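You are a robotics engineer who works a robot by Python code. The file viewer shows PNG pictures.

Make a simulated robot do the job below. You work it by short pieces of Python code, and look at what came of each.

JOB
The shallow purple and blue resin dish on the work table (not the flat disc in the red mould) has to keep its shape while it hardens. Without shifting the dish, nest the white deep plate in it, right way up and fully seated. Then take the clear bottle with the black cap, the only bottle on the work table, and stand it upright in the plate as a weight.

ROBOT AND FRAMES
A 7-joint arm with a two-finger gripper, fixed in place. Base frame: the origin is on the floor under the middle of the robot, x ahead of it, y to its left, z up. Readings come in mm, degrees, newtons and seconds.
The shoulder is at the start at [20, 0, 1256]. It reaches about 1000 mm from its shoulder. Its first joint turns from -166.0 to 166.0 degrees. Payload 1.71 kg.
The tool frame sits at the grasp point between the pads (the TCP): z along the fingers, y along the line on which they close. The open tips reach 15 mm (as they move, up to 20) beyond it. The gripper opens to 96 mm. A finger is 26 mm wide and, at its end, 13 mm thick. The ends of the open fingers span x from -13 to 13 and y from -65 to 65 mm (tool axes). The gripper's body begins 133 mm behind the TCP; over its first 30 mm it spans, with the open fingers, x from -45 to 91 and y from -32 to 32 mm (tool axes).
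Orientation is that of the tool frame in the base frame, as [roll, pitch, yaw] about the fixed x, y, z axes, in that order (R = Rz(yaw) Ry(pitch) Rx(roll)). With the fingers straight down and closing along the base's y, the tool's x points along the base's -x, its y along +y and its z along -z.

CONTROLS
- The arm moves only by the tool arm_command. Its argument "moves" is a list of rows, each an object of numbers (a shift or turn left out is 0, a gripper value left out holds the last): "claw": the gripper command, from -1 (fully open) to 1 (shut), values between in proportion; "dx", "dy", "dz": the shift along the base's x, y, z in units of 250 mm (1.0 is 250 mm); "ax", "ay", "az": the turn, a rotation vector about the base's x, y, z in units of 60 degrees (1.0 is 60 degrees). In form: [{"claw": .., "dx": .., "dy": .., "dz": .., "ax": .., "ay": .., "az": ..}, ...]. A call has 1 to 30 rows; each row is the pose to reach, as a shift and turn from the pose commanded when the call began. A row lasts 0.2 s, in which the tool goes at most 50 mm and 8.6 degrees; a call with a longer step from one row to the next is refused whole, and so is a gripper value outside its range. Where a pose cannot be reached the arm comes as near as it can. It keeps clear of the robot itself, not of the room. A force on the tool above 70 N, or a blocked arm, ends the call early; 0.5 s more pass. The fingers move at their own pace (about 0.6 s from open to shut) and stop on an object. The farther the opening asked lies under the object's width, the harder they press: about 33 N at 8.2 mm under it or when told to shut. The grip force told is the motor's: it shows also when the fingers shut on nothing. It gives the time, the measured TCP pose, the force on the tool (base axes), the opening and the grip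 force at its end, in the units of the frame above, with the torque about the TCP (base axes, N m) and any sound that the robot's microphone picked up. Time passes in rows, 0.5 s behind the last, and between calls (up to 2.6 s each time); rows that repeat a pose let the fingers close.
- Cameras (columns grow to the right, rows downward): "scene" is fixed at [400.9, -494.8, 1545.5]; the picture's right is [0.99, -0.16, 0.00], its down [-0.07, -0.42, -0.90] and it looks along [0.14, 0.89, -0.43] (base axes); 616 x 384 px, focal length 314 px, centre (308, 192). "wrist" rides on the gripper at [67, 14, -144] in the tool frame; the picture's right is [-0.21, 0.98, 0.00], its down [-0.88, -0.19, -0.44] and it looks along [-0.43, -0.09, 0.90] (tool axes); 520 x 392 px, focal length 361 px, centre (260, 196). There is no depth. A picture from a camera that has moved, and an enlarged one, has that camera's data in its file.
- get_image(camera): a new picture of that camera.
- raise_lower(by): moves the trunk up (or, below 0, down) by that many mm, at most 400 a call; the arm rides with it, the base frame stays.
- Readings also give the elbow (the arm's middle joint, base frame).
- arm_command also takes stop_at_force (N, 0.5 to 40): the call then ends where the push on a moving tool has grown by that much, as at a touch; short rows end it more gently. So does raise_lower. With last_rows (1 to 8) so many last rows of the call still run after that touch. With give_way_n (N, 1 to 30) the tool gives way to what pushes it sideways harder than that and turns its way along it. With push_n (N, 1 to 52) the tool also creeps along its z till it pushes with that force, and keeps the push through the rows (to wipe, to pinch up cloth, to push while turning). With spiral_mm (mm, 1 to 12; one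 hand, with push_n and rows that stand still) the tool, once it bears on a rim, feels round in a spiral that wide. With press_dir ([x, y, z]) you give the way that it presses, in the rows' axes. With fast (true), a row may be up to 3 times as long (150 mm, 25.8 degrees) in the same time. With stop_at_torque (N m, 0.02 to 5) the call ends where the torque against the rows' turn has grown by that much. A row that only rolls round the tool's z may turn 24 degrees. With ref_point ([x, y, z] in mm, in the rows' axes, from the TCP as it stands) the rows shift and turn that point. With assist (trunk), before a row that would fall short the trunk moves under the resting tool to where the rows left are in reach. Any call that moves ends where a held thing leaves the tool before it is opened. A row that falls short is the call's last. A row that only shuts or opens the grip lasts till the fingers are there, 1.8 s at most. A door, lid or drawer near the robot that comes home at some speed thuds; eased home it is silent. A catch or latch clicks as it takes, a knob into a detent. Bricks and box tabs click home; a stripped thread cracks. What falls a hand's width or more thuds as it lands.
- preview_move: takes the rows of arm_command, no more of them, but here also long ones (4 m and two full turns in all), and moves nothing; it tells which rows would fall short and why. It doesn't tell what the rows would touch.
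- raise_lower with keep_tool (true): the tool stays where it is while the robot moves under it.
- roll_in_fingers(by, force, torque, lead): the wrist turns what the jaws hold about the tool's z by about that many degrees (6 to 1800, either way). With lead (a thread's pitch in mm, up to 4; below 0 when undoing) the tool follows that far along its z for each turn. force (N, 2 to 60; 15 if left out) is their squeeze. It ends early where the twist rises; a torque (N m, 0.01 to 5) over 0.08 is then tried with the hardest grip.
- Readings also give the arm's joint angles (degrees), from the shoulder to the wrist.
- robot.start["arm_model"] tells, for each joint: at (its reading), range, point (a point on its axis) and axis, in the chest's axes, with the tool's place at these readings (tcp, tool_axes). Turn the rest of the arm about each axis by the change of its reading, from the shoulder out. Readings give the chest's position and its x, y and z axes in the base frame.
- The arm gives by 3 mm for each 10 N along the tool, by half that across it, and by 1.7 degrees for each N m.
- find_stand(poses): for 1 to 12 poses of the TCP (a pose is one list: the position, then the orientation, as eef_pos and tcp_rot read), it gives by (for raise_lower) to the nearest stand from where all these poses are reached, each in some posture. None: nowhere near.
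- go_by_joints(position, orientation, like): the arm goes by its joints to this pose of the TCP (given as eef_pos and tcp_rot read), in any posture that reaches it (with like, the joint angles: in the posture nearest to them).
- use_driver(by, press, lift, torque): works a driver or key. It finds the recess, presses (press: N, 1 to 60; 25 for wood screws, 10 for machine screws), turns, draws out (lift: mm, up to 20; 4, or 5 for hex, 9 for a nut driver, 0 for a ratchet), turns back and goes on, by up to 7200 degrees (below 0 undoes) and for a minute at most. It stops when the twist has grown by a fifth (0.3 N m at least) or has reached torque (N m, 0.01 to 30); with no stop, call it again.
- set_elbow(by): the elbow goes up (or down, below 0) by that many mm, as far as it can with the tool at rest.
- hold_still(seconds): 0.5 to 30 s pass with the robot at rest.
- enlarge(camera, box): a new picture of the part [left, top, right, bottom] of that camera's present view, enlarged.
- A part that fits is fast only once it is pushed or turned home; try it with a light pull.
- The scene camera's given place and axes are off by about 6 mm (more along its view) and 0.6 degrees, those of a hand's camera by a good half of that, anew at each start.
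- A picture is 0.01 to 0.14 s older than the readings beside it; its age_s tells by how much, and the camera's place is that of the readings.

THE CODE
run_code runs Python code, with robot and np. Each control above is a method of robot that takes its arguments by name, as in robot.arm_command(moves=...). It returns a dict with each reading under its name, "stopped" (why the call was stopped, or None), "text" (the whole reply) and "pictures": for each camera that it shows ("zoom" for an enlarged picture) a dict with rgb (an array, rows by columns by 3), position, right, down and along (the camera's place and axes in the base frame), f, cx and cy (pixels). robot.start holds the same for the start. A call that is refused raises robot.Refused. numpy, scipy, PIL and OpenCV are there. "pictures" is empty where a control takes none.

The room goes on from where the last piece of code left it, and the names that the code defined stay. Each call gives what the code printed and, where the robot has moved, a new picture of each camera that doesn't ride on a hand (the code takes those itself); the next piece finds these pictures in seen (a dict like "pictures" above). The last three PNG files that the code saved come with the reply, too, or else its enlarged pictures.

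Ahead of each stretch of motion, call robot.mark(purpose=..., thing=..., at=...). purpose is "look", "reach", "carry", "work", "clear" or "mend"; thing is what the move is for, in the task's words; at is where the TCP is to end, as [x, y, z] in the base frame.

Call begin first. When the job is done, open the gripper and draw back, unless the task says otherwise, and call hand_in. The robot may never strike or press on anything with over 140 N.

Request:
begin()

```text
The code runs in /workdir/runs/start0.
time: 0.0
eef_pos: [172.3, 384.6, 1225.6]
tcp_rot: [179.9, 0.0, -179.9]
contact_force: [0.7, 0.0, -0.7]
moment: [0.01, -0.01, 0.02]
gripper_width: 96.1
grip_force: 0.0
joint angles: [-68.7, 9.7, 3.3, 115.3, -1.7, 54.5, 72.8]
elbow: [55.3, 101.0, 1646.7]
trunk travel left (down, up): [-335.0, 51.0]
chest position: [20.2, 0.3, 1255.7]
chest axes: [[0.9999, 0.0004, -0.0165], [-0.0004, 1.0, -0.0001], [0.0165, 0.0001, 0.9999]]
at 0 s; pictures: scene
```

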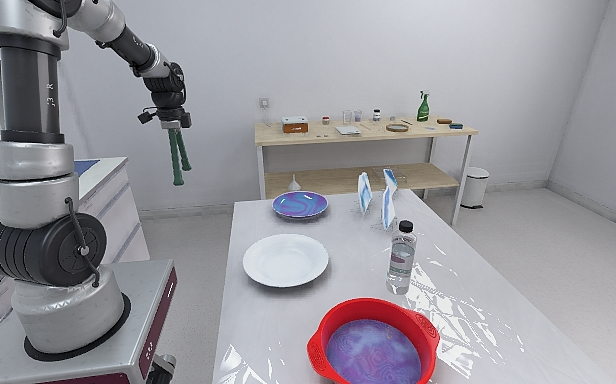

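```python
print(robot.start.keys())
print(robot.start['arm_model'])
print({k:v for k,v in robot.start['pictures']['scene'].items() if k!='rgb'})
from PIL import Image
Z={}
for n,b in dict(plate=[230,220,345,300],dish=[260,180,340,230],bottle=[365,210,440,305]).items():
    r=robot.enlarge(camera='scene',box=b)
    Z[n]=r['pictures']['zoom']
    print(n,{k:(v if k!='rgb' else v.shape) for k,v in Z[n].items()})
    Image.fromarray(Z[n]['rgb']).save(n+'.png')
```

```text
dict_keys(['stopped', 'text', 'time', 'eef_pos', 'tcp_rot', 'contact_force', 'moment', 'gripper_width', 'grip_force', 'joint angles', 'elbow', 'trunk travel left (down, up)', 'chest position', 'chest axes', 'pictures', 'arm_model'])
{'at': [-68.68, 9.74, 3.25, 115.31, -1.7, 54.55, 72.82], 'range': [[-164.0, 164.0], [-84.0, 118.0], [-147.0, 147.0], [2.0, 147.0], [-164.0, 164.0], [-115.0, 115.0], [-172.0, 172.0]], 'point': [[2.1, -0.1, -168.9], [-0.7, -0.1, 0.5], [4.8, 18.9, 119.6], [29.4, 99.4, 391.3], [64.0, 204.5, 361.4], [123.3, 383.5, 230.6], [125.6, 383.7, 160.7]], 'axis': [[0.0165, 0.0001, -0.9999], [-0.9315, 0.3635, -0.0153], [0.0453, 0.1575, 0.9865], [-0.9504, 0.3108, -0.006], [0.2587, 0.78, -0.5699], [-0.9551, 0.2946, -0.0304], [0.0326, 0.0026, -0.9995]], 'slides': [False, False, False, False, False, False, False], 'tcp': [131.7, 384.2, -26.2], 'tool_axes': [[-0.9995, -0.0008, -0.0326], [-0.0009, 1.0, 0.0026], [0.0326, 0.0026, -0.9995]]}
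{'position': array([ 400.9, -494.8, 1545.5]), 'right': array([ 0.9873, -0.1588,  0.    ]), 'down': array([-0.0683, -0.4247, -0.9027]), 'along': array([ 0.1433,  0.8913, -0.4302]), 'f': 313.9, 'cx': 308.0, 'cy': 192.0, 'age_s': 0.048}
plate {'position': array([ 400.9, -494.8, 1545.5]), 'right': array([ 0.9873, -0.1588,  0.    ]), 'down': array([-0.0683, -0.4247, -0.9027]), 'along': array([ 0.1433,  0.8913, -0.4302]), 'f': 1506.8, 'cx': 406.4, 'cy': -134.4, 'age_s': 0.048, 'rgb': (384, 616, 3)}
dish {'position': array([ 400.9, -494.8, 1545.5]), 'right': array([ 0.9873, -0.1588,  0.    ]), 'down': array([-0.0683, -0.4247, -0.9027]), 'along': array([ 0.1433,  0.8913, -0.4302]), 'f': 2410.9, 'cx': 369.4, 'cy': 92.2, 'age_s': 0.048, 'rgb': (384, 616, 3)}
bottle {'position': array([ 400.9, -494.8, 1545.5]), 'right': array([ 0.9873, -0.1588,  0.    ]), 'down': array([-0.0683, -0.4247, -0.9027]), 'along': array([ 0.1433,  0.8913, -0.4302]), 'f': 1268.9, 'cx': -74.0, 'cy': -72.8, 'age_s': 0.048, 'rgb': (384, 616, 3)}
at 0 s; pictures: plate.png, dish.png, bottle.png
```

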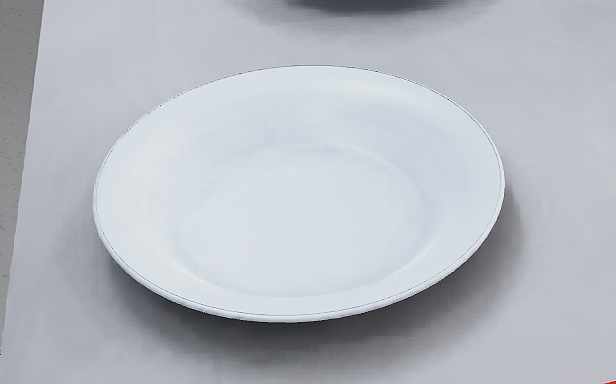

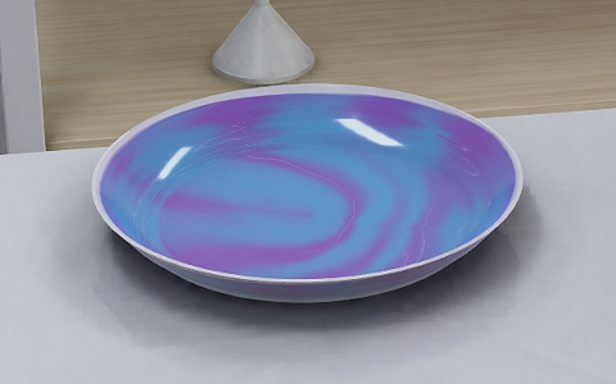

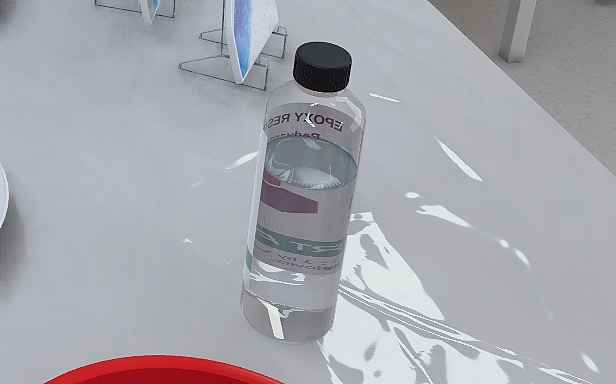

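```python
r=robot.get_image(camera='wrist')
W0=r['pictures']['wrist']
print({k:(v if k!='rgb' else v.shape) for k,v in W0.items()})
Image.fromarray(W0['rgb']).resize((1040,784),Image.LANCZOS).save('w0.png')
S0=robot.start['pictures']['scene']
Image.fromarray(S0['rgb']).resize((1232,768),Image.LANCZOS).save('s0.png')
r=robot.enlarge(camera='scene',box=[120,50,230,195])
Zg=r['pictures']['zoom']
Image.fromarray(Zg['rgb']).save('g.png')
```

```text
{'position': array([ 105.2,  398.2, 1368.6]), 'right': array([0.2035, 0.9791, 0.0023]), 'down': array([ 0.8763, -0.1832,  0.4456]), 'along': array([ 0.4367, -0.0886, -0.8952]), 'f': 361.4, 'cx': 260.0, 'cy': 196.0, 'age_s': 0.043, 'rgb': (392, 520, 3)}
at 0 s; pictures: w0.png, s0.png, g.png
```

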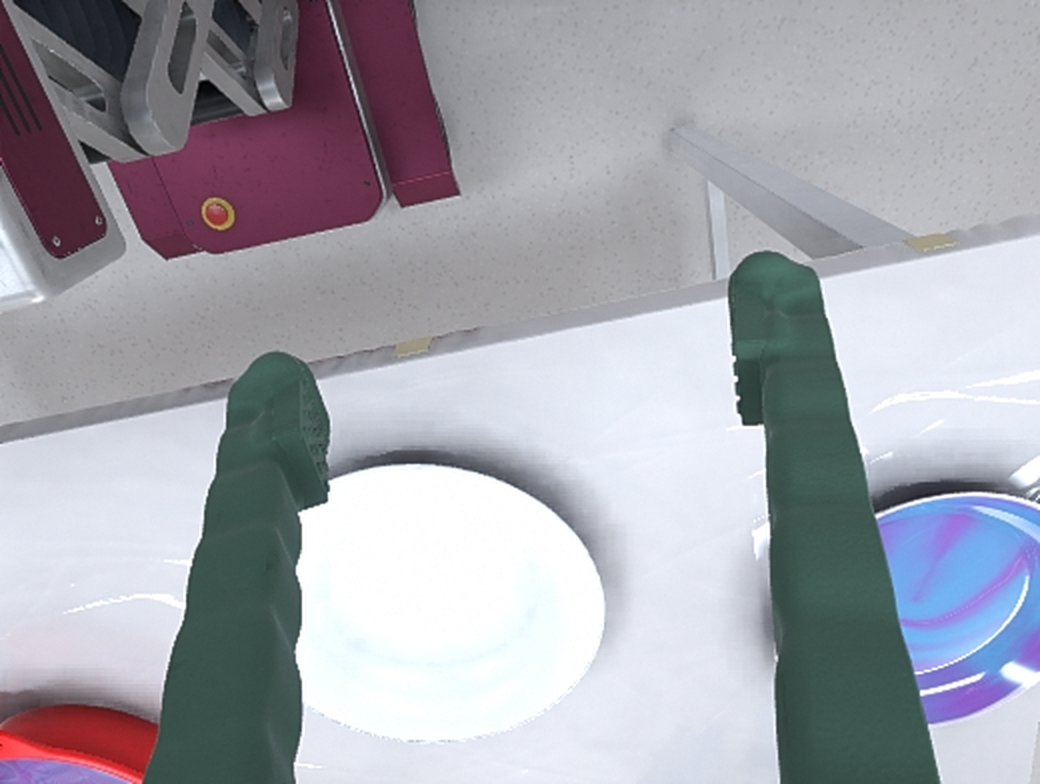

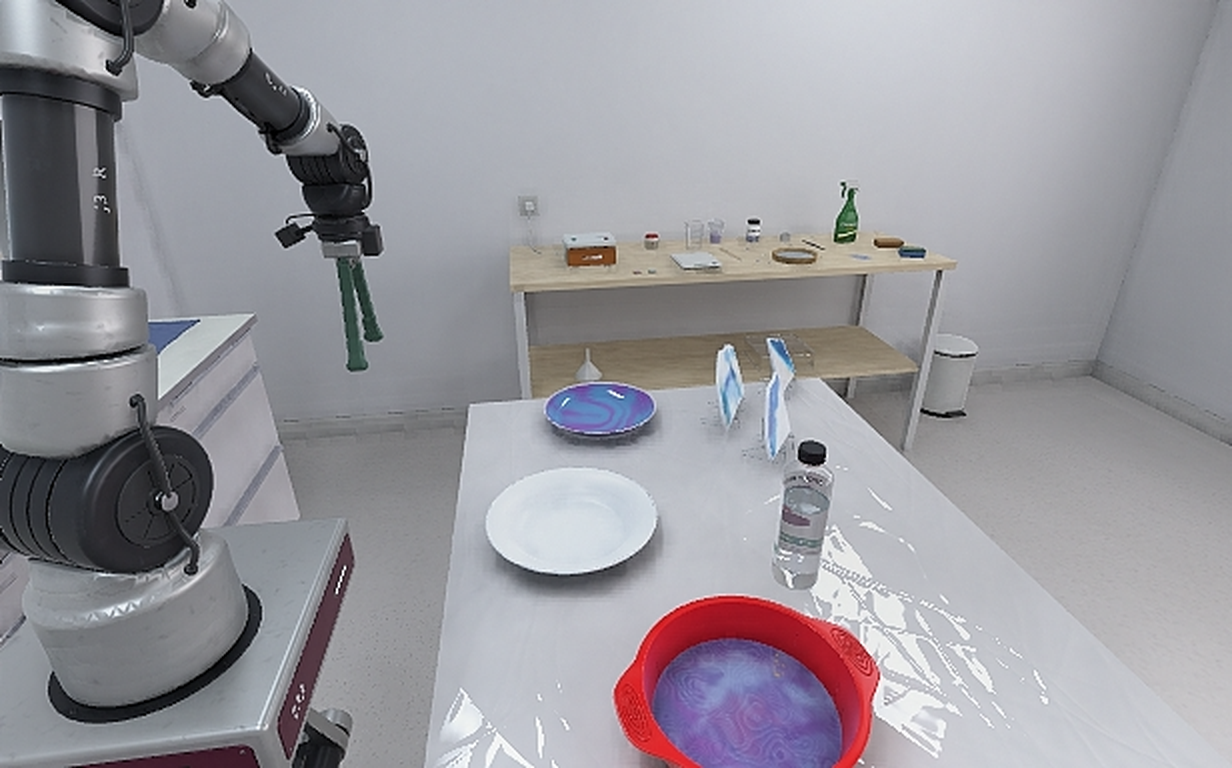

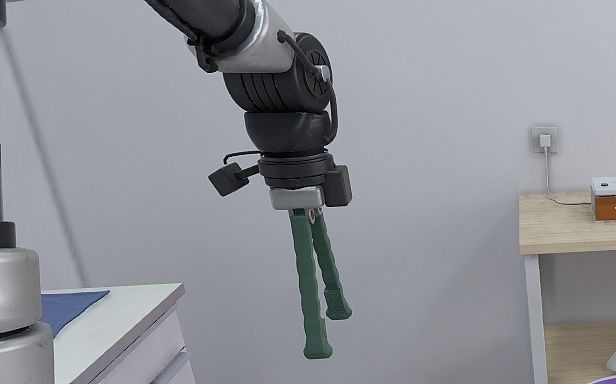

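```python
for n,b in dict(wplate=[130,215,320,385],wdish=[410,230,520,375]).items():
    r=robot.enlarge(camera='wrist',box=b)
    Z[n]=r['pictures']['zoom']
    print(n,{k:(v if k!='rgb' else v.shape) for k,v in Z[n].items()})
    Image.fromarray(Z[n]['rgb']).save(n+'.png')
def ray(p,u,v):
    d=np.array(p['along'])+np.array(p['right'])*(u-p['cx'])/p['f']+np.array(p['down'])*(v-p['cy'])/p['f']
    return np.array(p['position']),d/np.linalg.norm(d)
def onz(p,u,v,z):
    o,d=ray(p,u,v); return o+d*(z-o[2])/d[2]
def proj(p,X):
    X=np.atleast_2d(X)-np.array(p['position'])
    a=X@np.array(p['along'])
    return np.stack([p['cx']+p['f']*(X@np.array(p['right']))/a,p['cy']+p['f']*(X@np.array(p['down']))/a],1)
def tri(obs):
    A=np.zeros((3,3));b=np.zeros(3)
    for p,u,v in obs:
        o,d=ray(p,u,v);M=np.eye(3)-np.outer(d,d);A+=M;b+=M@o
    X=np.linalg.solve(A,b)
    return X,[np.round(proj(p,X)[0]-[u,v],1) for p,u,v in obs]
```

```text
wplate {'position': array([ 105.2,  398.2, 1368.6]), 'right': array([0.2035, 0.9791, 0.0023]), 'down': array([ 0.8763, -0.1832,  0.4456]), 'along': array([ 0.4367, -0.0886, -0.8952]), 'f': 833.3, 'cx': 340.7, 'cy': -43.8, 'age_s': 0.043, 'rgb': (392, 520, 3)}
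wdish {'position': array([ 105.2,  398.2, 1368.6]), 'right': array([0.2035, 0.9791, 0.0023]), 'down': array([ 0.8763, -0.1832,  0.4456]), 'along': array([ 0.4367, -0.0886, -0.8952]), 'f': 977.0, 'cx': -182.9, 'cy': -91.9, 'age_s': 0.043, 'rgb': (392, 520, 3)}
at 0 s; pictures: wplate.png, wdish.png
```

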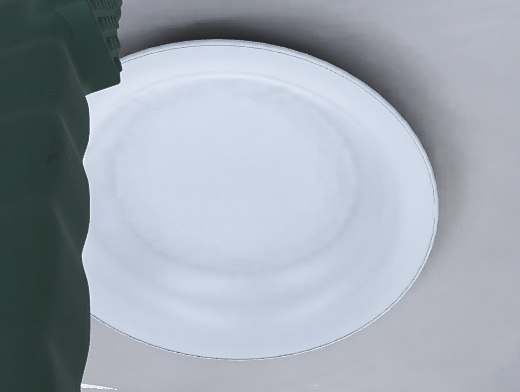

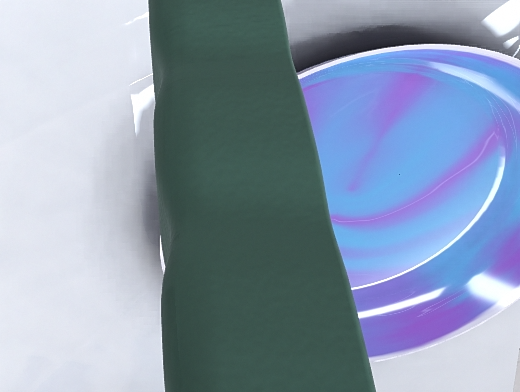

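```python
from scipy.optimize import least_squares
import cv2
def fitcirc(obs,x0):
    def res(q):
        out=[]
        for p,pts in obs:
            for u,v in pts:
                X=onz(p,u,v,q[2]); out.append(np.hypot(X[0]-q[0],X[1]-q[1])-q[3])
        return out
    s=least_squares(res,x0); return s.x,np.round(s.fun,1)
pl_s=[(93,205),(110,152),(160,105),(240,73),(320,65),(400,80),(470,120),(505,180),(490,235),(440,280),(360,313),(280,322),(200,311),(130,275)]
pl_w=[(130,54),(215,39),(300,54),(380,98),(425,155),(438,210),(420,275),(370,325),(300,354),(240,360),(160,349),(100,322)]
print(fitcirc([(Z['plate'],pl_s),(Z['wplate'],pl_w)],[430,250,900,110]))
d_s=[(92,190),(120,140),(200,100),(310,84),(420,97),(490,130),(523,180),(495,228),(420,263),(300,281),(200,270),(125,235)]
d_w=[(300,72),(360,52),(430,44),(500,52),(375,361),(440,343),(500,315),(160,250)]
print(fitcirc([(Z['dish'],d_s),(Z['wdish'],d_w)],[500,600,900,110]))
def show(p,circs=[],pts=[],name='o.png',s=2):
    im=cv2.resize(p['rgb'],None,fx=s,fy=s,interpolation=cv2.INTER_CUBIC).copy()
    for c in circs:
        t=np.linspace(0,2*np.pi,90)
        X=np.stack([c[0]+c[3]*np.cos(t),c[1]+c[3]*np.sin(t),c[2]+0*t],1)
        for u,v in proj(p,X): cv2.circle(im,(int(round(u*s)),int(round(v*s))),1,(255,0,0),-1)
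    for X in pts:
        u,v=proj(p,X)[0]; cv2.circle(im,(int(round(u*s)),int(round(v*s))),3,(255,255,0),-1)
    Image.fromarray(im).save(name)
```

```text
(array([457.40256209, 254.37877659, 978.58003419, 126.96982219]), array([-0.9, -2.3, -2.6, -2.7, -3.2, -6.3, -7.2, -3.8, -2.8, -3. , -1.7,
       -0.6,  0.4,  0.2,  1.4,  2.2,  1.5,  1.7,  2.4,  3.2,  4.3,  4.7,
        4.7,  3.7,  3.8,  3. ]))
(array([549.11898311, 615.07005312, 965.49111276, 113.1198671 ]), array([ 1.6, -2.3, -4.4, -4.5, -4.7, -5.6, -3.2, -2.7, -3.2, -0.1,  1.8,
        0.7,  0.5,  0.7,  1.1,  2.9,  5.8,  6.8,  9.2, -0.5]))
at 0 s; pictures: none, as the robot has not moved
```

```python
def fitz(p,pts,z):
    P=np.array([onz(p,u,v,z) for u,v in pts])
    s=least_squares(lambda q:np.hypot(P[:,0]-q[0],P[:,1]-q[1])-q[2],[P[:,0].mean(),P[:,1].mean(),100])
    return np.round(s.x,1),np.round(np.std(s.fun),2)
for z in (940,960,970,980,990,1000):
    print(z,'plate',fitz(Z['plate'],pl_s,z),fitz(Z['wplate'],pl_w,z),'dish',fitz(Z['dish'],d_s,z),fitz(Z['wdish'],d_w,z))
T=np.array(robot.start['eef_pos'])
tips=[T+[0,56,-15],T+[0,-56,-15],T+[13,-65,-15],T+[-13,-65,-15],T+[0,0,133]]
show(Zg,pts=tips,name='o1.png')
show(W0,pts=tips[:4]+[T+[0,48,0],T+[0,-48,0]],name='o2.png')
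```

```text
940 plate (array([458.9, 303.6, 132.7]), np.float64(0.95)) (array([493.9, 240.5, 142.6]), np.float64(0.46)) dish (array([553.1, 661.7, 115.6]), np.float64(1.02)) (array([579.9, 632.9, 124. ]), np.float64(0.68))
960 plate (array([457. , 277.3, 128.3]), np.float64(0.92)) (array([475.7, 247.9, 135.9]), np.float64(0.44)) dish (array([548.1, 623.5, 111.8]), np.float64(0.99)) (array([557.8, 622. , 118.2]), np.float64(0.65))
970 plate (array([456. , 264.1, 126.1]), np.float64(0.9)) (array([466.7, 251.5, 132.6]), np.float64(0.43)) dish (array([545.6, 604.4, 109.9]), np.float64(0.97)) (array([546.7, 616.5, 115.3]), np.float64(0.63))
980 plate (array([455.1, 250.9, 123.9]), np.float64(0.89)) (array([457.6, 255.2, 129.3]), np.float64(0.42)) dish (array([543.1, 585.3, 108. ]), np.float64(0.96)) (array([535.6, 611. , 112.4]), np.float64(0.61))
990 plate (array([454.1, 237.7, 121.7]), np.float64(0.87)) (array([448.5, 258.9, 125.9]), np.float64(0.41)) dish (array([540.6, 566.2, 106.1]), np.float64(0.94)) (array([524.6, 605.6, 109.5]), np.float64(0.6))
1000 plate (array([453.2, 224.5, 119.6]), np.float64(0.86)) (array([439.5, 262.6, 122.6]), np.float64(0.4)) dish (array([538. , 547.1, 104.2]), np.float64(0.92)) (array([513.5, 600.1, 106.6]), np.float64(0.58))
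at 0 s; pictures: o1.png, o2.png
```

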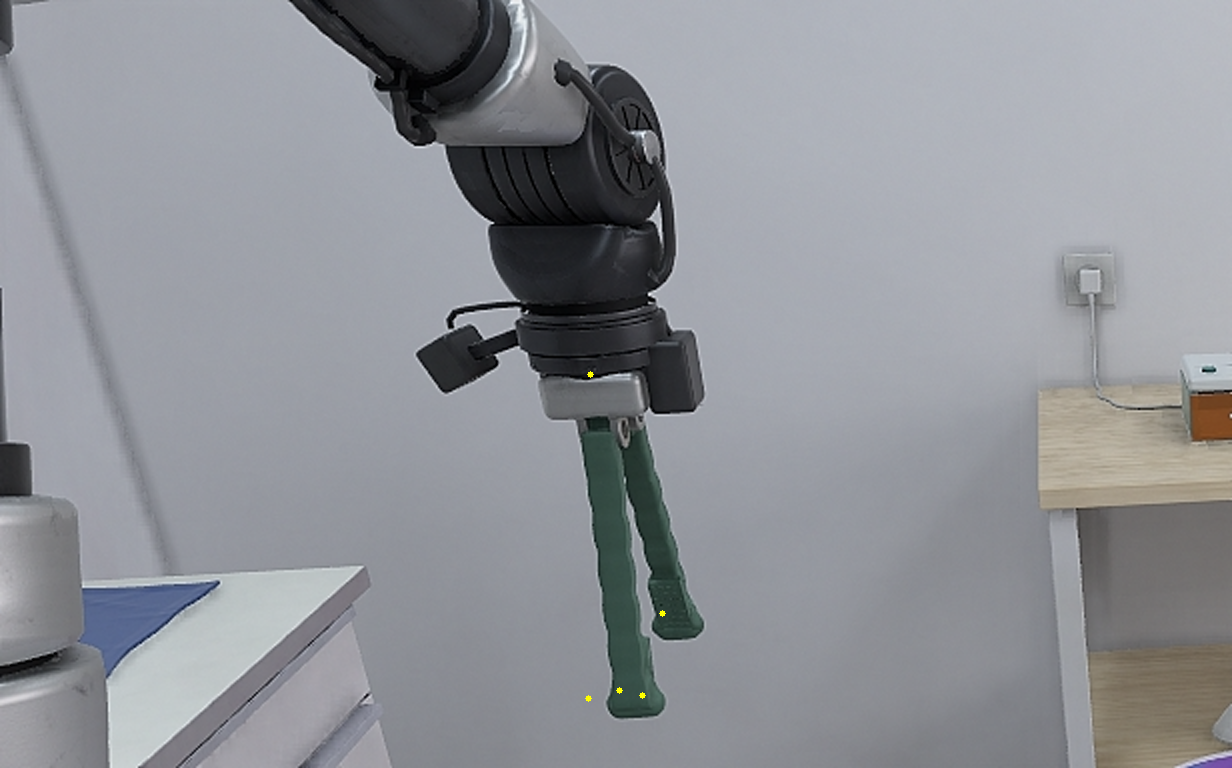

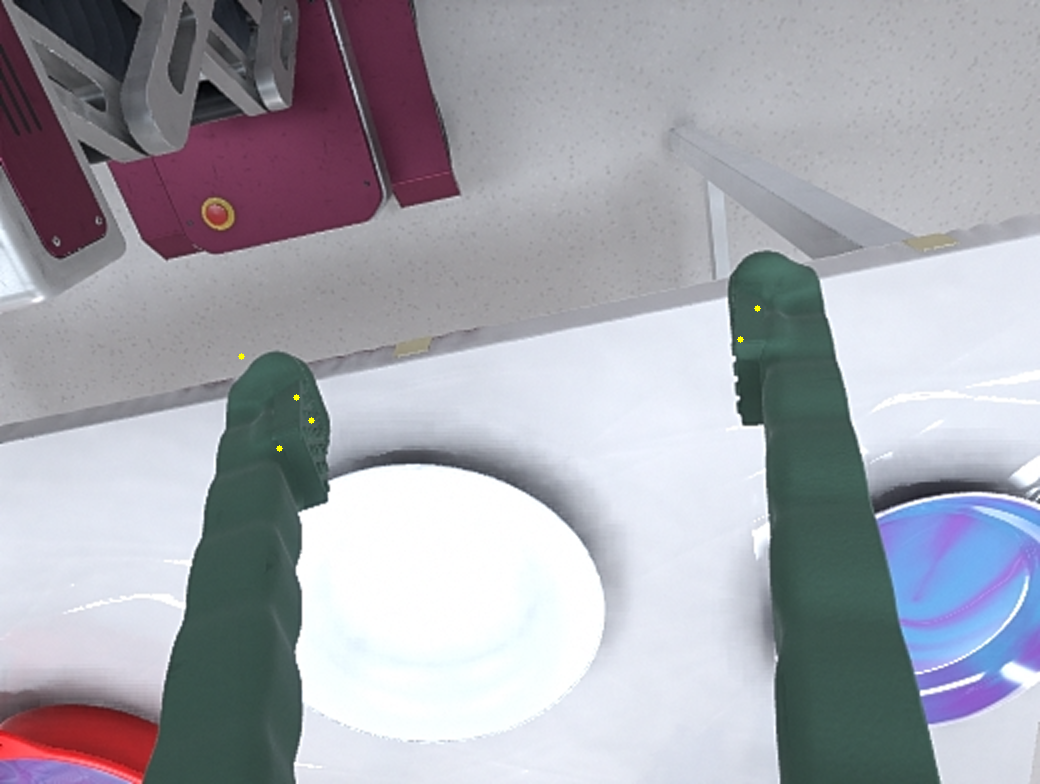

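```python
for n,b in dict(tab=[200,160,460,384],stands=[340,160,420,240]).items():
    r=robot.enlarge(camera='scene',box=b)
    Z[n]=r['pictures']['zoom']
    Image.fromarray(Z[n]['rgb']).resize((1232,768),Image.LANCZOS).save(n+'.png')
def stretch(p,lo,hi,name,s=2):
    g=cv2.GaussianBlur(p['rgb'].astype(np.float32).mean(2),(0,0),1.0)
    g=np.clip((g-lo)/(hi-lo),0,1)*255
    Image.fromarray(cv2.resize(g.astype(np.uint8),None,fx=s,fy=s,interpolation=cv2.INTER_CUBIC)).save(name)
stretch(Z['plate'],190,230,'a.png')
stretch(Z['wplate'],180,215,'b.png')
```

```text
at 0 s; pictures: stands.png, a.png, b.png
```

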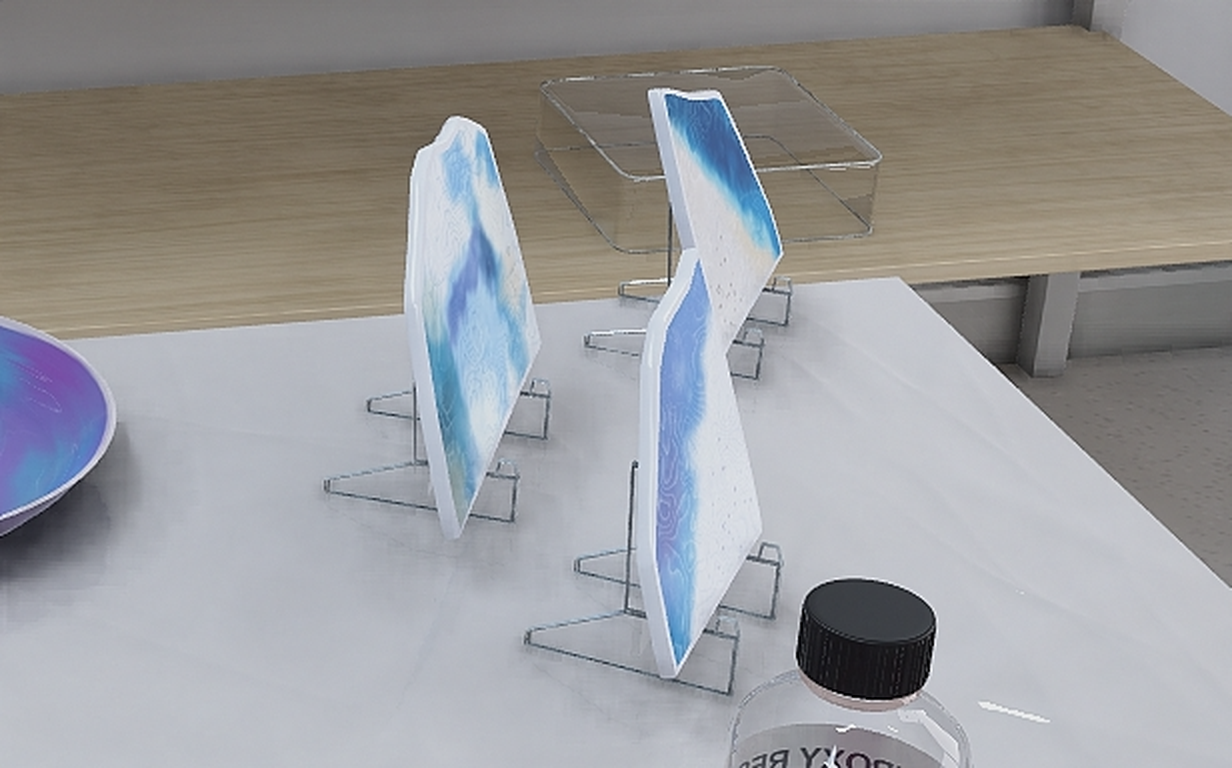

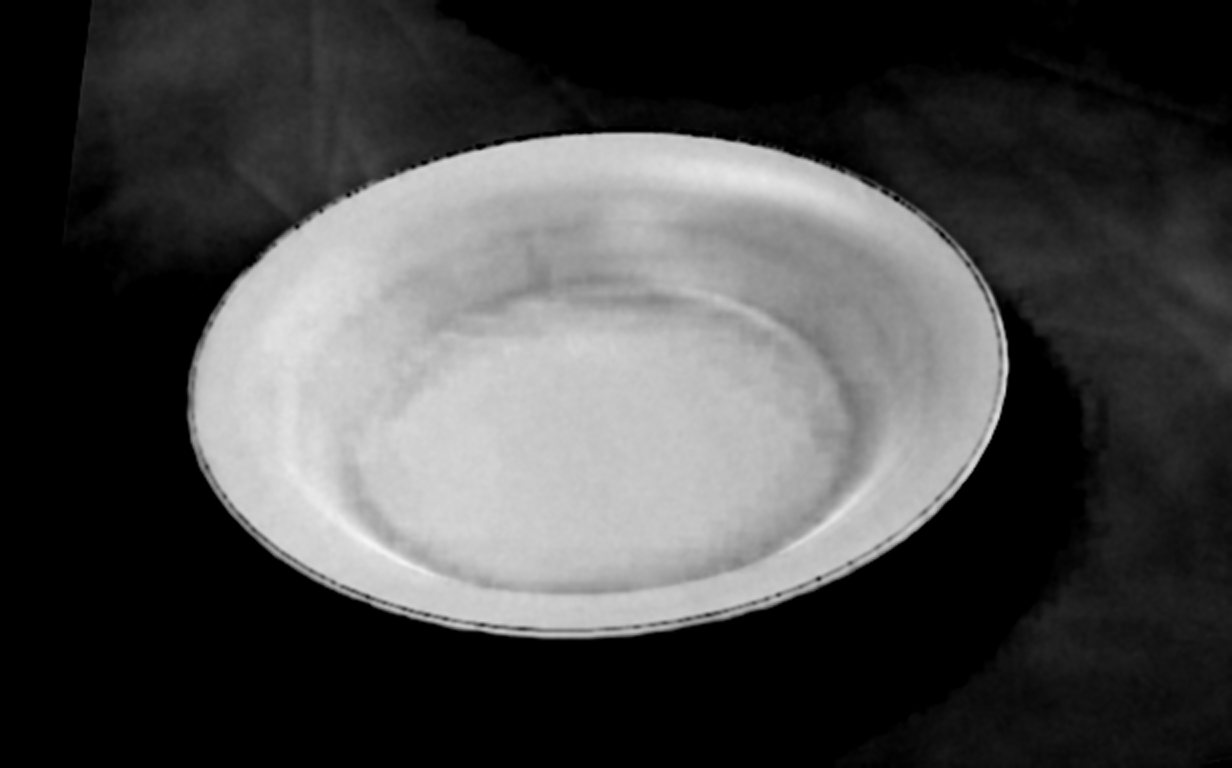

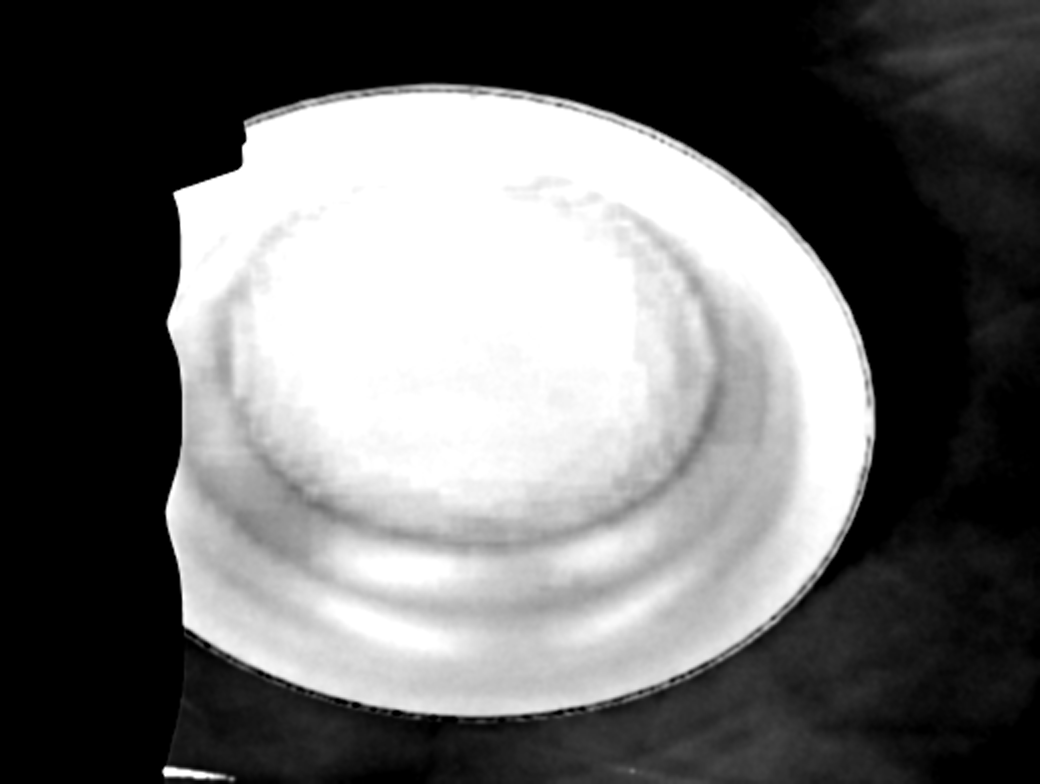

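```python
from scipy.spatial.transform import Rotation as Rot
from scipy.ndimage import map_coordinates, gaussian_filter
def edgepts(p,c,mode='dark',w=6,n=120,sel=None,chan=None):
    g=p['rgb'].astype(float).mean(2) if chan is None else chan
    g=gaussian_filter(g,0.6)
    t=np.linspace(0,2*np.pi,n,endpoint=False)
    f=lambda t,r:proj(p,np.stack([c[0]+r*np.cos(t),c[1]+r*np.sin(t),c[2]+0*t],1))
    P=f(t,c[3]);Tn=f(t+0.01,c[3])-P;Tn/=np.linalg.norm(Tn,axis=1)[:,None]
    N=np.stack([Tn[:,1],-Tn[:,0]],1);N*=np.sign(((f(t,c[3]+1)-P)*N).sum(1))[:,None]
    s=np.arange(-w,w+.01,.25);out=[]
    H,Wd=g.shape
    for Pi,Ni,Ti in zip(P,N,Tn):
        if not(w+3<Pi[0]<Wd-w-3 and w+3<Pi[1]<H-w-3):continue
        if sel and not sel(*Pi):continue
        pr=np.mean([map_coordinates(g,[Pi[1]+s*Ni[1]+k*Ti[1]-.5,Pi[0]+s*Ni[0]+k*Ti[0]-.5],order=1) for k in(-2,-1,0,1,2)],0)
        if mode=='dark':
            sc=np.minimum(pr[:-12],pr[12:])-pr[6:-6];i=np.argmax(sc)+6
            if sc.max()<3:continue
        else:
            sc=pr[:-6]-pr[6:]
            if mode=='rise':sc=-sc
            if mode=='abs':sc=abs(sc)
            i=np.argmax(sc)+3
            if sc.max()<4:continue
        out.append(Pi+s[i]*Ni)
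    return np.array(out)
def c4(a,z):return [a[0],a[1],z,a[2]]
E={}
E['ps']=edgepts(Z['plate'],c4(fitz(Z['plate'],pl_s,980)[0],980))
E['pw0']=edgepts(Z['wplate'],c4(fitz(Z['wplate'],pl_w,980)[0],980),sel=lambda u,v:u>130 or (u>100 and v>300))
sat=lambda p:(p['rgb'].max(2).astype(float)-p['rgb'].min(2))
E['ds']=edgepts(Z['dish'],c4(fitz(Z['dish'],d_s,970)[0],970),mode='fall',w=5)
print(len(E['ps']),fitz(Z['plate'],E['ps'],980),len(E['pw0']),fitz(Z['wplate'],E['pw0'],980),len(E['ds']),fitz(Z['dish'],E['ds'],970))
def showpts(p,pts,name,s=2):
    im=cv2.resize(p['rgb'],None,fx=s,fy=s,interpolation=cv2.INTER_CUBIC).copy()
    for u,v in pts: cv2.circle(im,(int(u*s),int(v*s)),2,(255,0,0),-1)
    Image.fromarray(im).save(name)
showpts(Z['plate'],E['ps'],'a.png');showpts(Z['dish'],E['ds'],'b.png')
Image.fromarray(Z['tab']['rgb']).resize((1232,768),Image.LANCZOS).save('c.png')
```

```text
96 (array([455.1, 250.7, 124.4]), np.float64(1.46)) 80 (array([457.7, 254.5, 127.7]), np.float64(0.8)) 120 (array([545.5, 604.2, 111. ]), np.float64(0.76))
at 0 s; pictures: a.png, b.png, c.png
```

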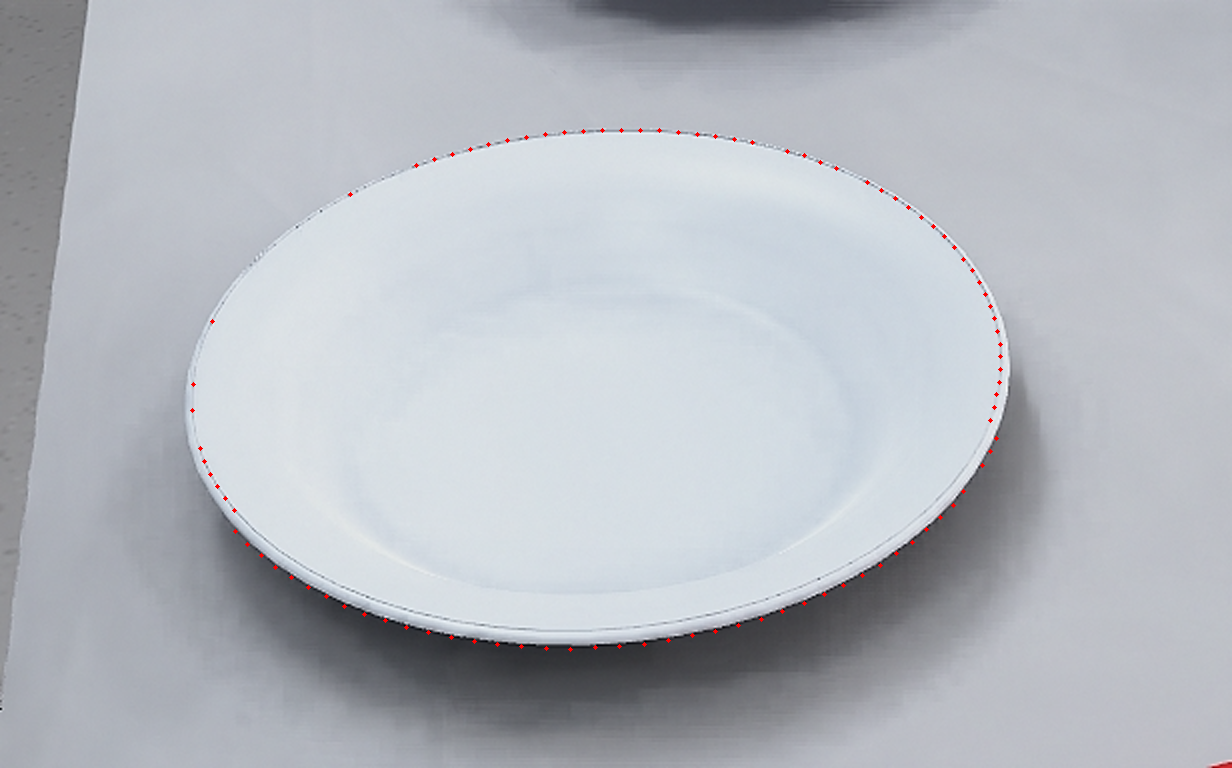

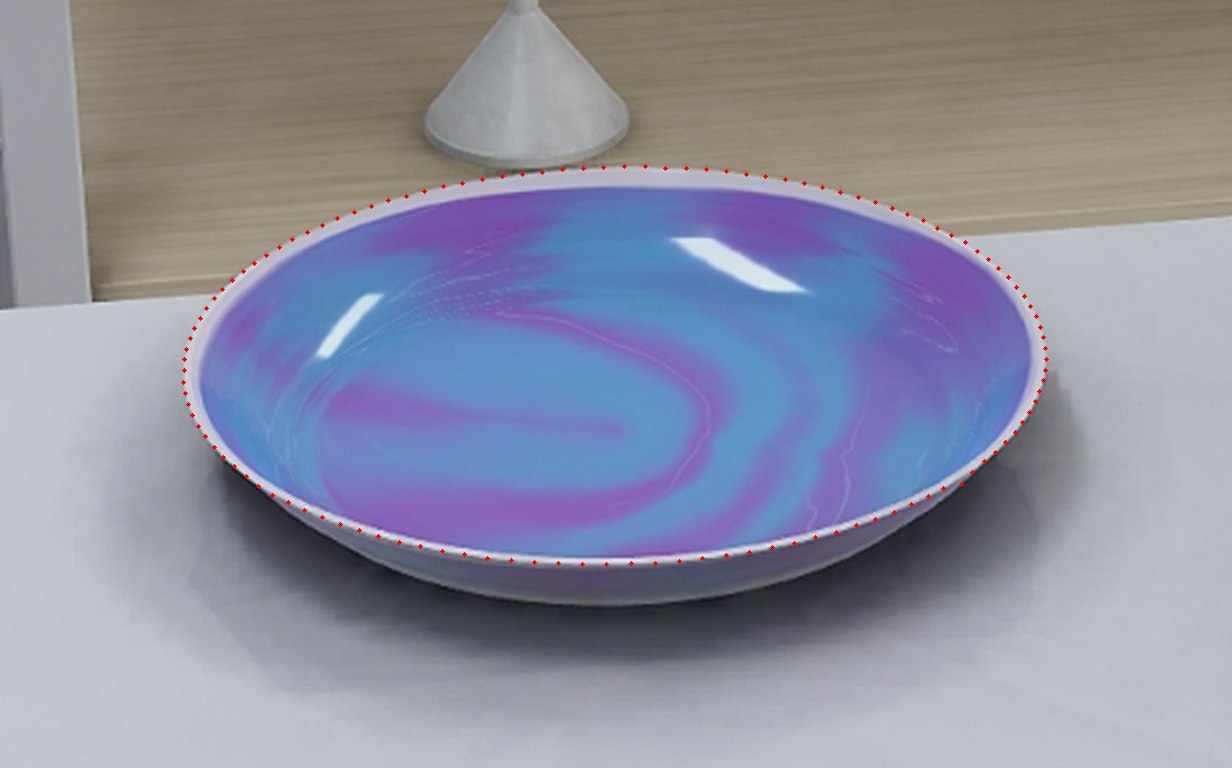

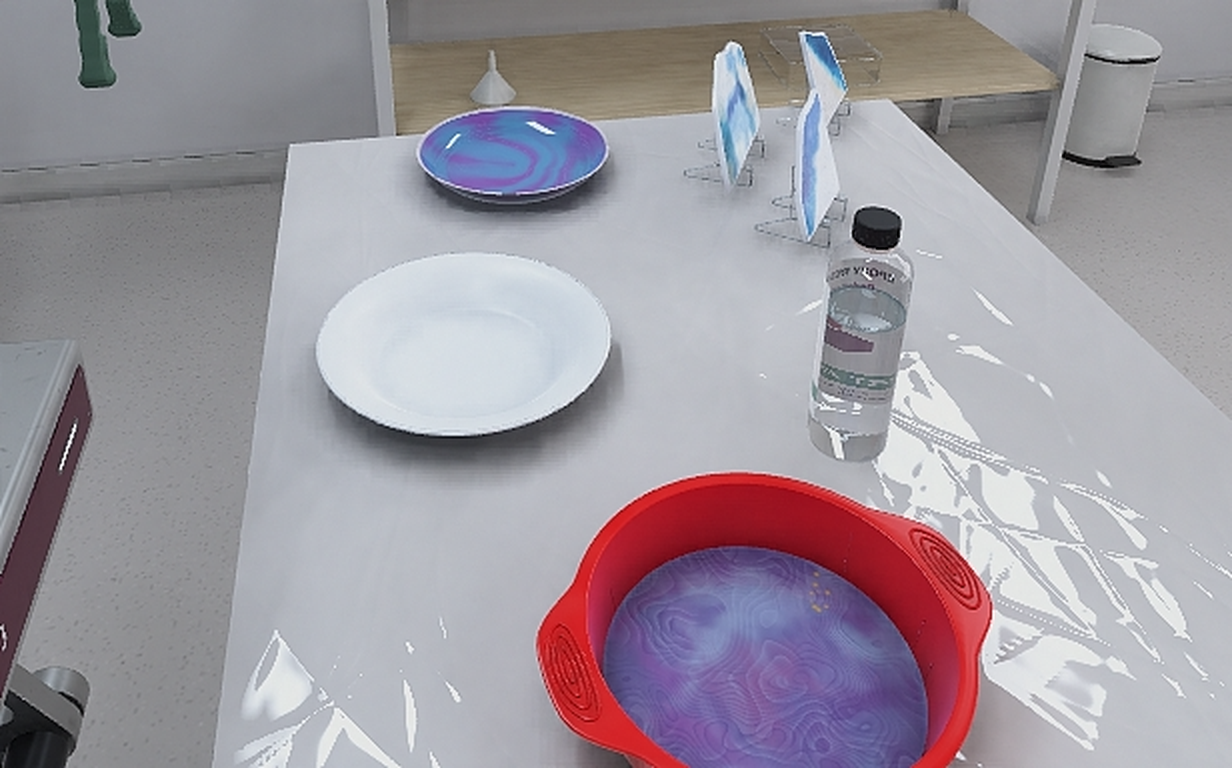

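```python
E['ps']=edgepts(Z['plate'],c4(fitz(Z['plate'],pl_s,980)[0],980),mode='fall',w=5)
E['pw0']=edgepts(Z['wplate'],c4(fitz(Z['wplate'],pl_w,980)[0],980),mode='fall',w=4,sel=lambda u,v:u>130 or (u>100 and v>300))
E['dw0']=np.array([(310,67.5),(360,52),(400,45.5),(430,44),(470,46),(375,362),(440,344),(500,313),(160,250)],float)
def corr(p,d):
    q=dict(p);M=np.stack([p['right'],p['down'],p['along']],1)
    U,_,Vt=np.linalg.svd(M);M=U@Vt
    q['position']=np.array(p['position'])+M@d[3:]
    M=M@Rot.from_rotvec(np.radians(d[:3])).as_matrix()
    q['right'],q['down'],q['along']=M.T;return q
def rays(p,pts):
    pts=np.asarray(pts,float)
    d=np.array(p['along'])+np.outer((pts[:,0]-p['cx'])/p['f'],p['right'])+np.outer((pts[:,1]-p['cy'])/p['f'],p['down'])
    return np.array(p['position']),d/np.linalg.norm(d,axis=1)[:,None]
def circres(p,pts,c,tube=0):
    o,d=rays(p,pts);X=o+d*((c[2]-o[2])/d[:,2])[:,None]
    rv=X[:,:2]-c[:2];r=np.linalg.norm(rv,axis=1);e=np.c_[rv/r[:,None],0*r]
    t=np.c_[-e[:,1],e[:,0],0*r];n=np.cross(d,t);n/=np.linalg.norm(n,axis=1)[:,None]
    return (r-c[3])*abs((n*e).sum(1))-tube
edge_s=[(289/2,146/2),(270/2,300/2),(246/2,495/2),(214/2,760/2)]
edge_w=[(5/2,442/2),(200/2,402/2),(500/2,341/2),(700/2,300/2),(1000/2,241/2)]
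tipobs=[(Zg,T+[0,-56,-15],(636/2,714/2)),(Zg,T+[0,56,-15],(678/2,636/2))]
def res(q):
    ds,dw,cp,cd,tb=q[:6],q[6:12],q[12:16],q[16:20],q[20:23]
    o=[ds[:3]/.5,ds[3:]/[5,5,9],dw[:3]/.3,dw[3:]/3]
    o+=[circres(corr(Z['plate'],ds),E['ps'],cp,2.5)/1.5,circres(corr(Z['wplate'],dw),E['pw0'],cp,2.5)/1.5]
    o+=[circres(corr(Z['dish'],ds),E['ds'],cd,1.2)/1.5,circres(corr(Z['wdish'],dw),E['dw0'],cd,1.2)/1.]
    for p,X,uv in tipobs:o.append((proj(corr(p,ds),X)[0]-uv)/2)
    for p,pts in((corr(Z['tab'],ds),edge_s),(corr(W0,dw),edge_w)):
        X=np.array([onz(p,u,v,tb[2]) for u,v in pts]);o.append((X[:,0]-tb[0]-tb[1]*X[:,1])/2)
    return np.concatenate(o)
s=least_squares(res,np.r_[np.zeros(12),457,254,980,125,545,610,970,110,280,0,940],loss='soft_l1')
np.set_printoptions(suppress=True,precision=2,linewidth=150)
q=s.x;print(q[:6],q[6:12],q[12:16],q[16:20],q[20:],s.cost,sep='\n');print(np.sqrt(np.diag(np.linalg.inv(s.jac.T@s.jac))))
ds,dw,cp,cd=q[:6],q[6:12],q[12:16],q[16:20]
# inner circles of the plate
def conc(obs,c,z0,r0):
    s=least_squares(lambda a:np.concatenate([circres(p,np.array(pts)/2,np.array([c[0],c[1],a[0],a[1]])) for p,pts in obs]),[z0,r0]);return s.x,np.std(s.fun)
print('floor',conc([(corr(Z['plate'],ds),[(350,470),(420,350),(600,290),(760,325),(855,420),(820,510)]),(corr(Z['wplate'],dw),[(225,350),(270,460),(400,532),(500,543),(650,495),(718,370),(660,235)])],cp,950,75))
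print('shoulder',conc([(corr(Z['plate'],ds),[(570,593),(400,562),(820,527),(285,420),(620,190),(925,330)]),(corr(Z['wplate'],dw),[(803,420),(480,655),(690,580),(430,150),(300,610)])],cp,970,100))
pt=corr(Z['tab'],ds)
for n,uv in dict(bottle=(848,440),redL=(540,650),redfar=(740,472),redR=(990,600),corner=(289,146),stand1=(685,173),stand2=(757,228)).items():print(n,onz(pt,uv[0]/2,uv[1]/2,q[22]),onz(pt,uv[0]/2,uv[1]/2,q[22]+65))
```

```text
[ 0.45 -0.61  0.27  1.42 -3.7   1.02]
[0.1  0.09 0.55 0.27 0.59 0.81]
[447.45 260.46 987.78 121.71]
[533.78 607.5  984.66 109.49]
[272.12  -0.   951.33]
10.613422516836415
[0.11 0.28 0.18 4.63 2.52 7.9  0.21 0.2  0.29 2.74 2.27 2.33 2.57 3.48 3.22 1.1  3.93 5.14 3.6  1.03 2.56 0.01 4.36]
floor (array([958.19,  77.47]), np.float64(1.1139433890271313))
shoulder (array([983.05,  99.37]), np.float64(1.834277293217053))
bottle [736.8  122.89 951.33] [ 700.43   55.89 1016.33]
redL [468.51 -25.21 951.33] [ 461.34  -76.08 1016.33]
redfar [641.94 103.18 951.33] [ 615.89   38.33 1016.33]
redR [767.89 -35.02 951.33] [ 728.14  -84.82 1016.33]
corner [270.24 721.13 951.33] [ 284.66  589.01 1016.33]
stand1 [730.1  572.43 951.33] [ 694.46  456.5  1016.33]
stand2 [771.95 441.39 951.33] [ 731.75  339.72 1016.33]
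at 0 s; pictures: none, as the robot has not moved
```

```python
from scipy.spatial.transform import Slerp
from scipy.interpolate import CubicSpline
def Rtool(psi,th,roll=0):
    # fingers point along azimuth psi, th below level; roll 0: closing line vertical, camera on the right
    p,t=np.radians([psi,th])
    z=np.array([np.cos(p)*np.cos(t),np.sin(p)*np.cos(t),-np.sin(t)])
    x=np.array([np.sin(p),-np.cos(p),0]);y=np.cross(z,x)
    return Rot.from_matrix(np.stack([x,y,z],1))*Rot.from_euler('z',roll,degrees=True)
def pose(r):return np.array(r['eef_pos'],float),Rot.from_euler('xyz',r['tcp_rot'],degrees=True)
CP,CR=pose(robot.start);CC=-1.
def claw(w):return float(np.clip(1-2*w/96,-1,1))
def mkrows(poses):
    rows=[]
    for P,R,c in poses:
        d=(P-CP)/250;a=(R*CR.inv()).as_rotvec(degrees=True)/60
        rows.append(dict(claw=float(c),dx=d[0],dy=d[1],dz=d[2],ax=a[0],ay=a[1],az=a[2]))
    return [{k:float(v) for k,v in r.items()} for r in rows]
def path(pts,R1,c1=None,step=35,ang=7,nmin=2,cspan=(0,1),rspan=(0,1),ease=.6):
    pts=np.array([CP]+[np.array(p,float) for p in pts]);c1=CC if c1 is None else c1
    L=np.r_[0,np.cumsum(np.linalg.norm(np.diff(pts,axis=0),axis=1)+1e-6)]
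    from scipy.interpolate import PchipInterpolator
    sp=PchipInterpolator(L/L[-1],pts);sl=Slerp([0,1],Rot.concatenate([CR,R1]))
    for n in range(nmin,60):
        t=np.linspace(0,1,n+1);u=(1-ease)*t+ease*(.5-.5*np.cos(np.pi*t))
        P=sp(u);R=sl(np.clip((u-rspan[0])/(rspan[1]-rspan[0]),0,1))
        if np.linalg.norm(np.diff(P,axis=0),axis=1).max()<=step and np.degrees((R[1:]*R[:-1].inv()).magnitude()).max()<=ang:break
    c=CC+(c1-CC)*np.clip((u-cspan[0])/(cspan[1]-cspan[0]),0,1)
    return [(P[i],R[i],c[i]) for i in range(1,n+1)]
def run(poses,**kw):
    global CP,CR,CC,last
    r=robot.arm_command(moves=mkrows(poses),**kw);last=r
    CP,CR,CC=poses[-1]
    if r['stopped']:CP,CR=pose(r)
    print(r['text']);return r
def simcam(P,R):
    return dict(position=P+R.apply([67,14,-144]),right=R.apply([-.21,.98,0]),down=R.apply([-.88,-.19,-.44]),along=R.apply([-.43,-.09,.9]),f=361,cx=260,cy=196)
def bbox(p,c):
    t=np.linspace(0,6.28,60);u=proj(p,np.stack([c[0]+c[3]*np.cos(t),c[1]+c[3]*np.sin(t),c[2]+0*t],1));return np.r_[u.min(0),u.max(0)].round()
def uv(psi):return np.array([np.cos(np.radians(psi)),np.sin(np.radians(psi)),0])
for P,psi,th in [((215,370,1120),-15,45),((230,360,1080),-15,35),((240,350,1050),-15,28),((280,320,1005),-20,20),((334,302,988),-20,20)]:
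    c=simcam(np.array(P),Rtool(psi,th));print(P,bbox(c,cp),bbox(c,cd))
ps=[(np.array(P,float),Rtool(psi,th),0) for P,psi,th in [((230,360,1080),-15,35),((280,320,1005),-20,20),((334,302,988),-20,20),((334,302,1060),-20,20),((413,600,1060),5,20),((413,600,1000),5,20),((400,600,1000),5,45)]]
print(robot.preview_move(moves=mkrows(ps))['text'])
```

```text
(215, 370, 1120) [112. -78. 255. 165.] [206. 245. 311. 370.]
(230, 360, 1080) [140. -86. 268. 176.] [228. 254. 325. 393.]
(240, 350, 1050) [154. -84. 268. 189.] [241. 263. 328. 415.]
(280, 320, 1005) [165. -44. 267. 249.] [263. 319. 349. 517.]
(334, 302, 988) [148. -67. 275. 295.] [266. 355. 369. 601.]
every row is in reach
at 0 s; pictures: scene
```

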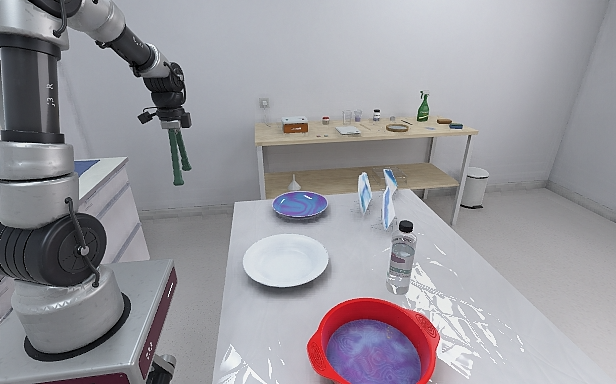

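```python
robot.mark(purpose='reach',thing='white deep plate',at=[334,302,988])
r=run(path([(235,345,1050)],Rtool(-18,27),step=40,ang=7.5))
def snap(n,cam='wrist',box=None,rot=False,s=2):
    p=(robot.enlarge(camera=cam,box=box)['pictures']['zoom'] if box else robot.get_image(camera=cam)['pictures'][cam])
    Z[n]=p;im=cv2.resize(p['rgb'],None,fx=s,fy=s,interpolation=cv2.INTER_CUBIC)
    Image.fromarray(np.rot90(im,-1) if rot else im).save(n+'.png');return p
snap('w1');show(corr(Z['w1'],dw),circs=[cp,cd],name='a.png')
```

```text
time: 4.6
eef_pos: [233.8, 344.4, 1051.5]
tcp_rot: [-117.2, 0.2, -107.7]
contact_force: [0.7, -0.9, -0.4]
moment: [0.0, 0.02, -0.02]
gripper_width: 96.1
grip_force: 0.0
joint angles: [-90.3, 48.0, 3.6, 123.4, -66.9, 69.3, 82.9]
elbow: [15.8, 328.0, 1495.6]
joints allow a turn about the tool's z of: [0.0, -260.0]
trunk travel left (down, up): [-335.0, 51.0]
chest position: [20.1, 0.2, 1255.8]
chest axes: [[0.9999, 0.0, -0.0163], [0.0, 1.0, 0.0], [0.0163, 0.0, 0.9999]]
at 5 s; pictures: scene, w1.png, a.png
```

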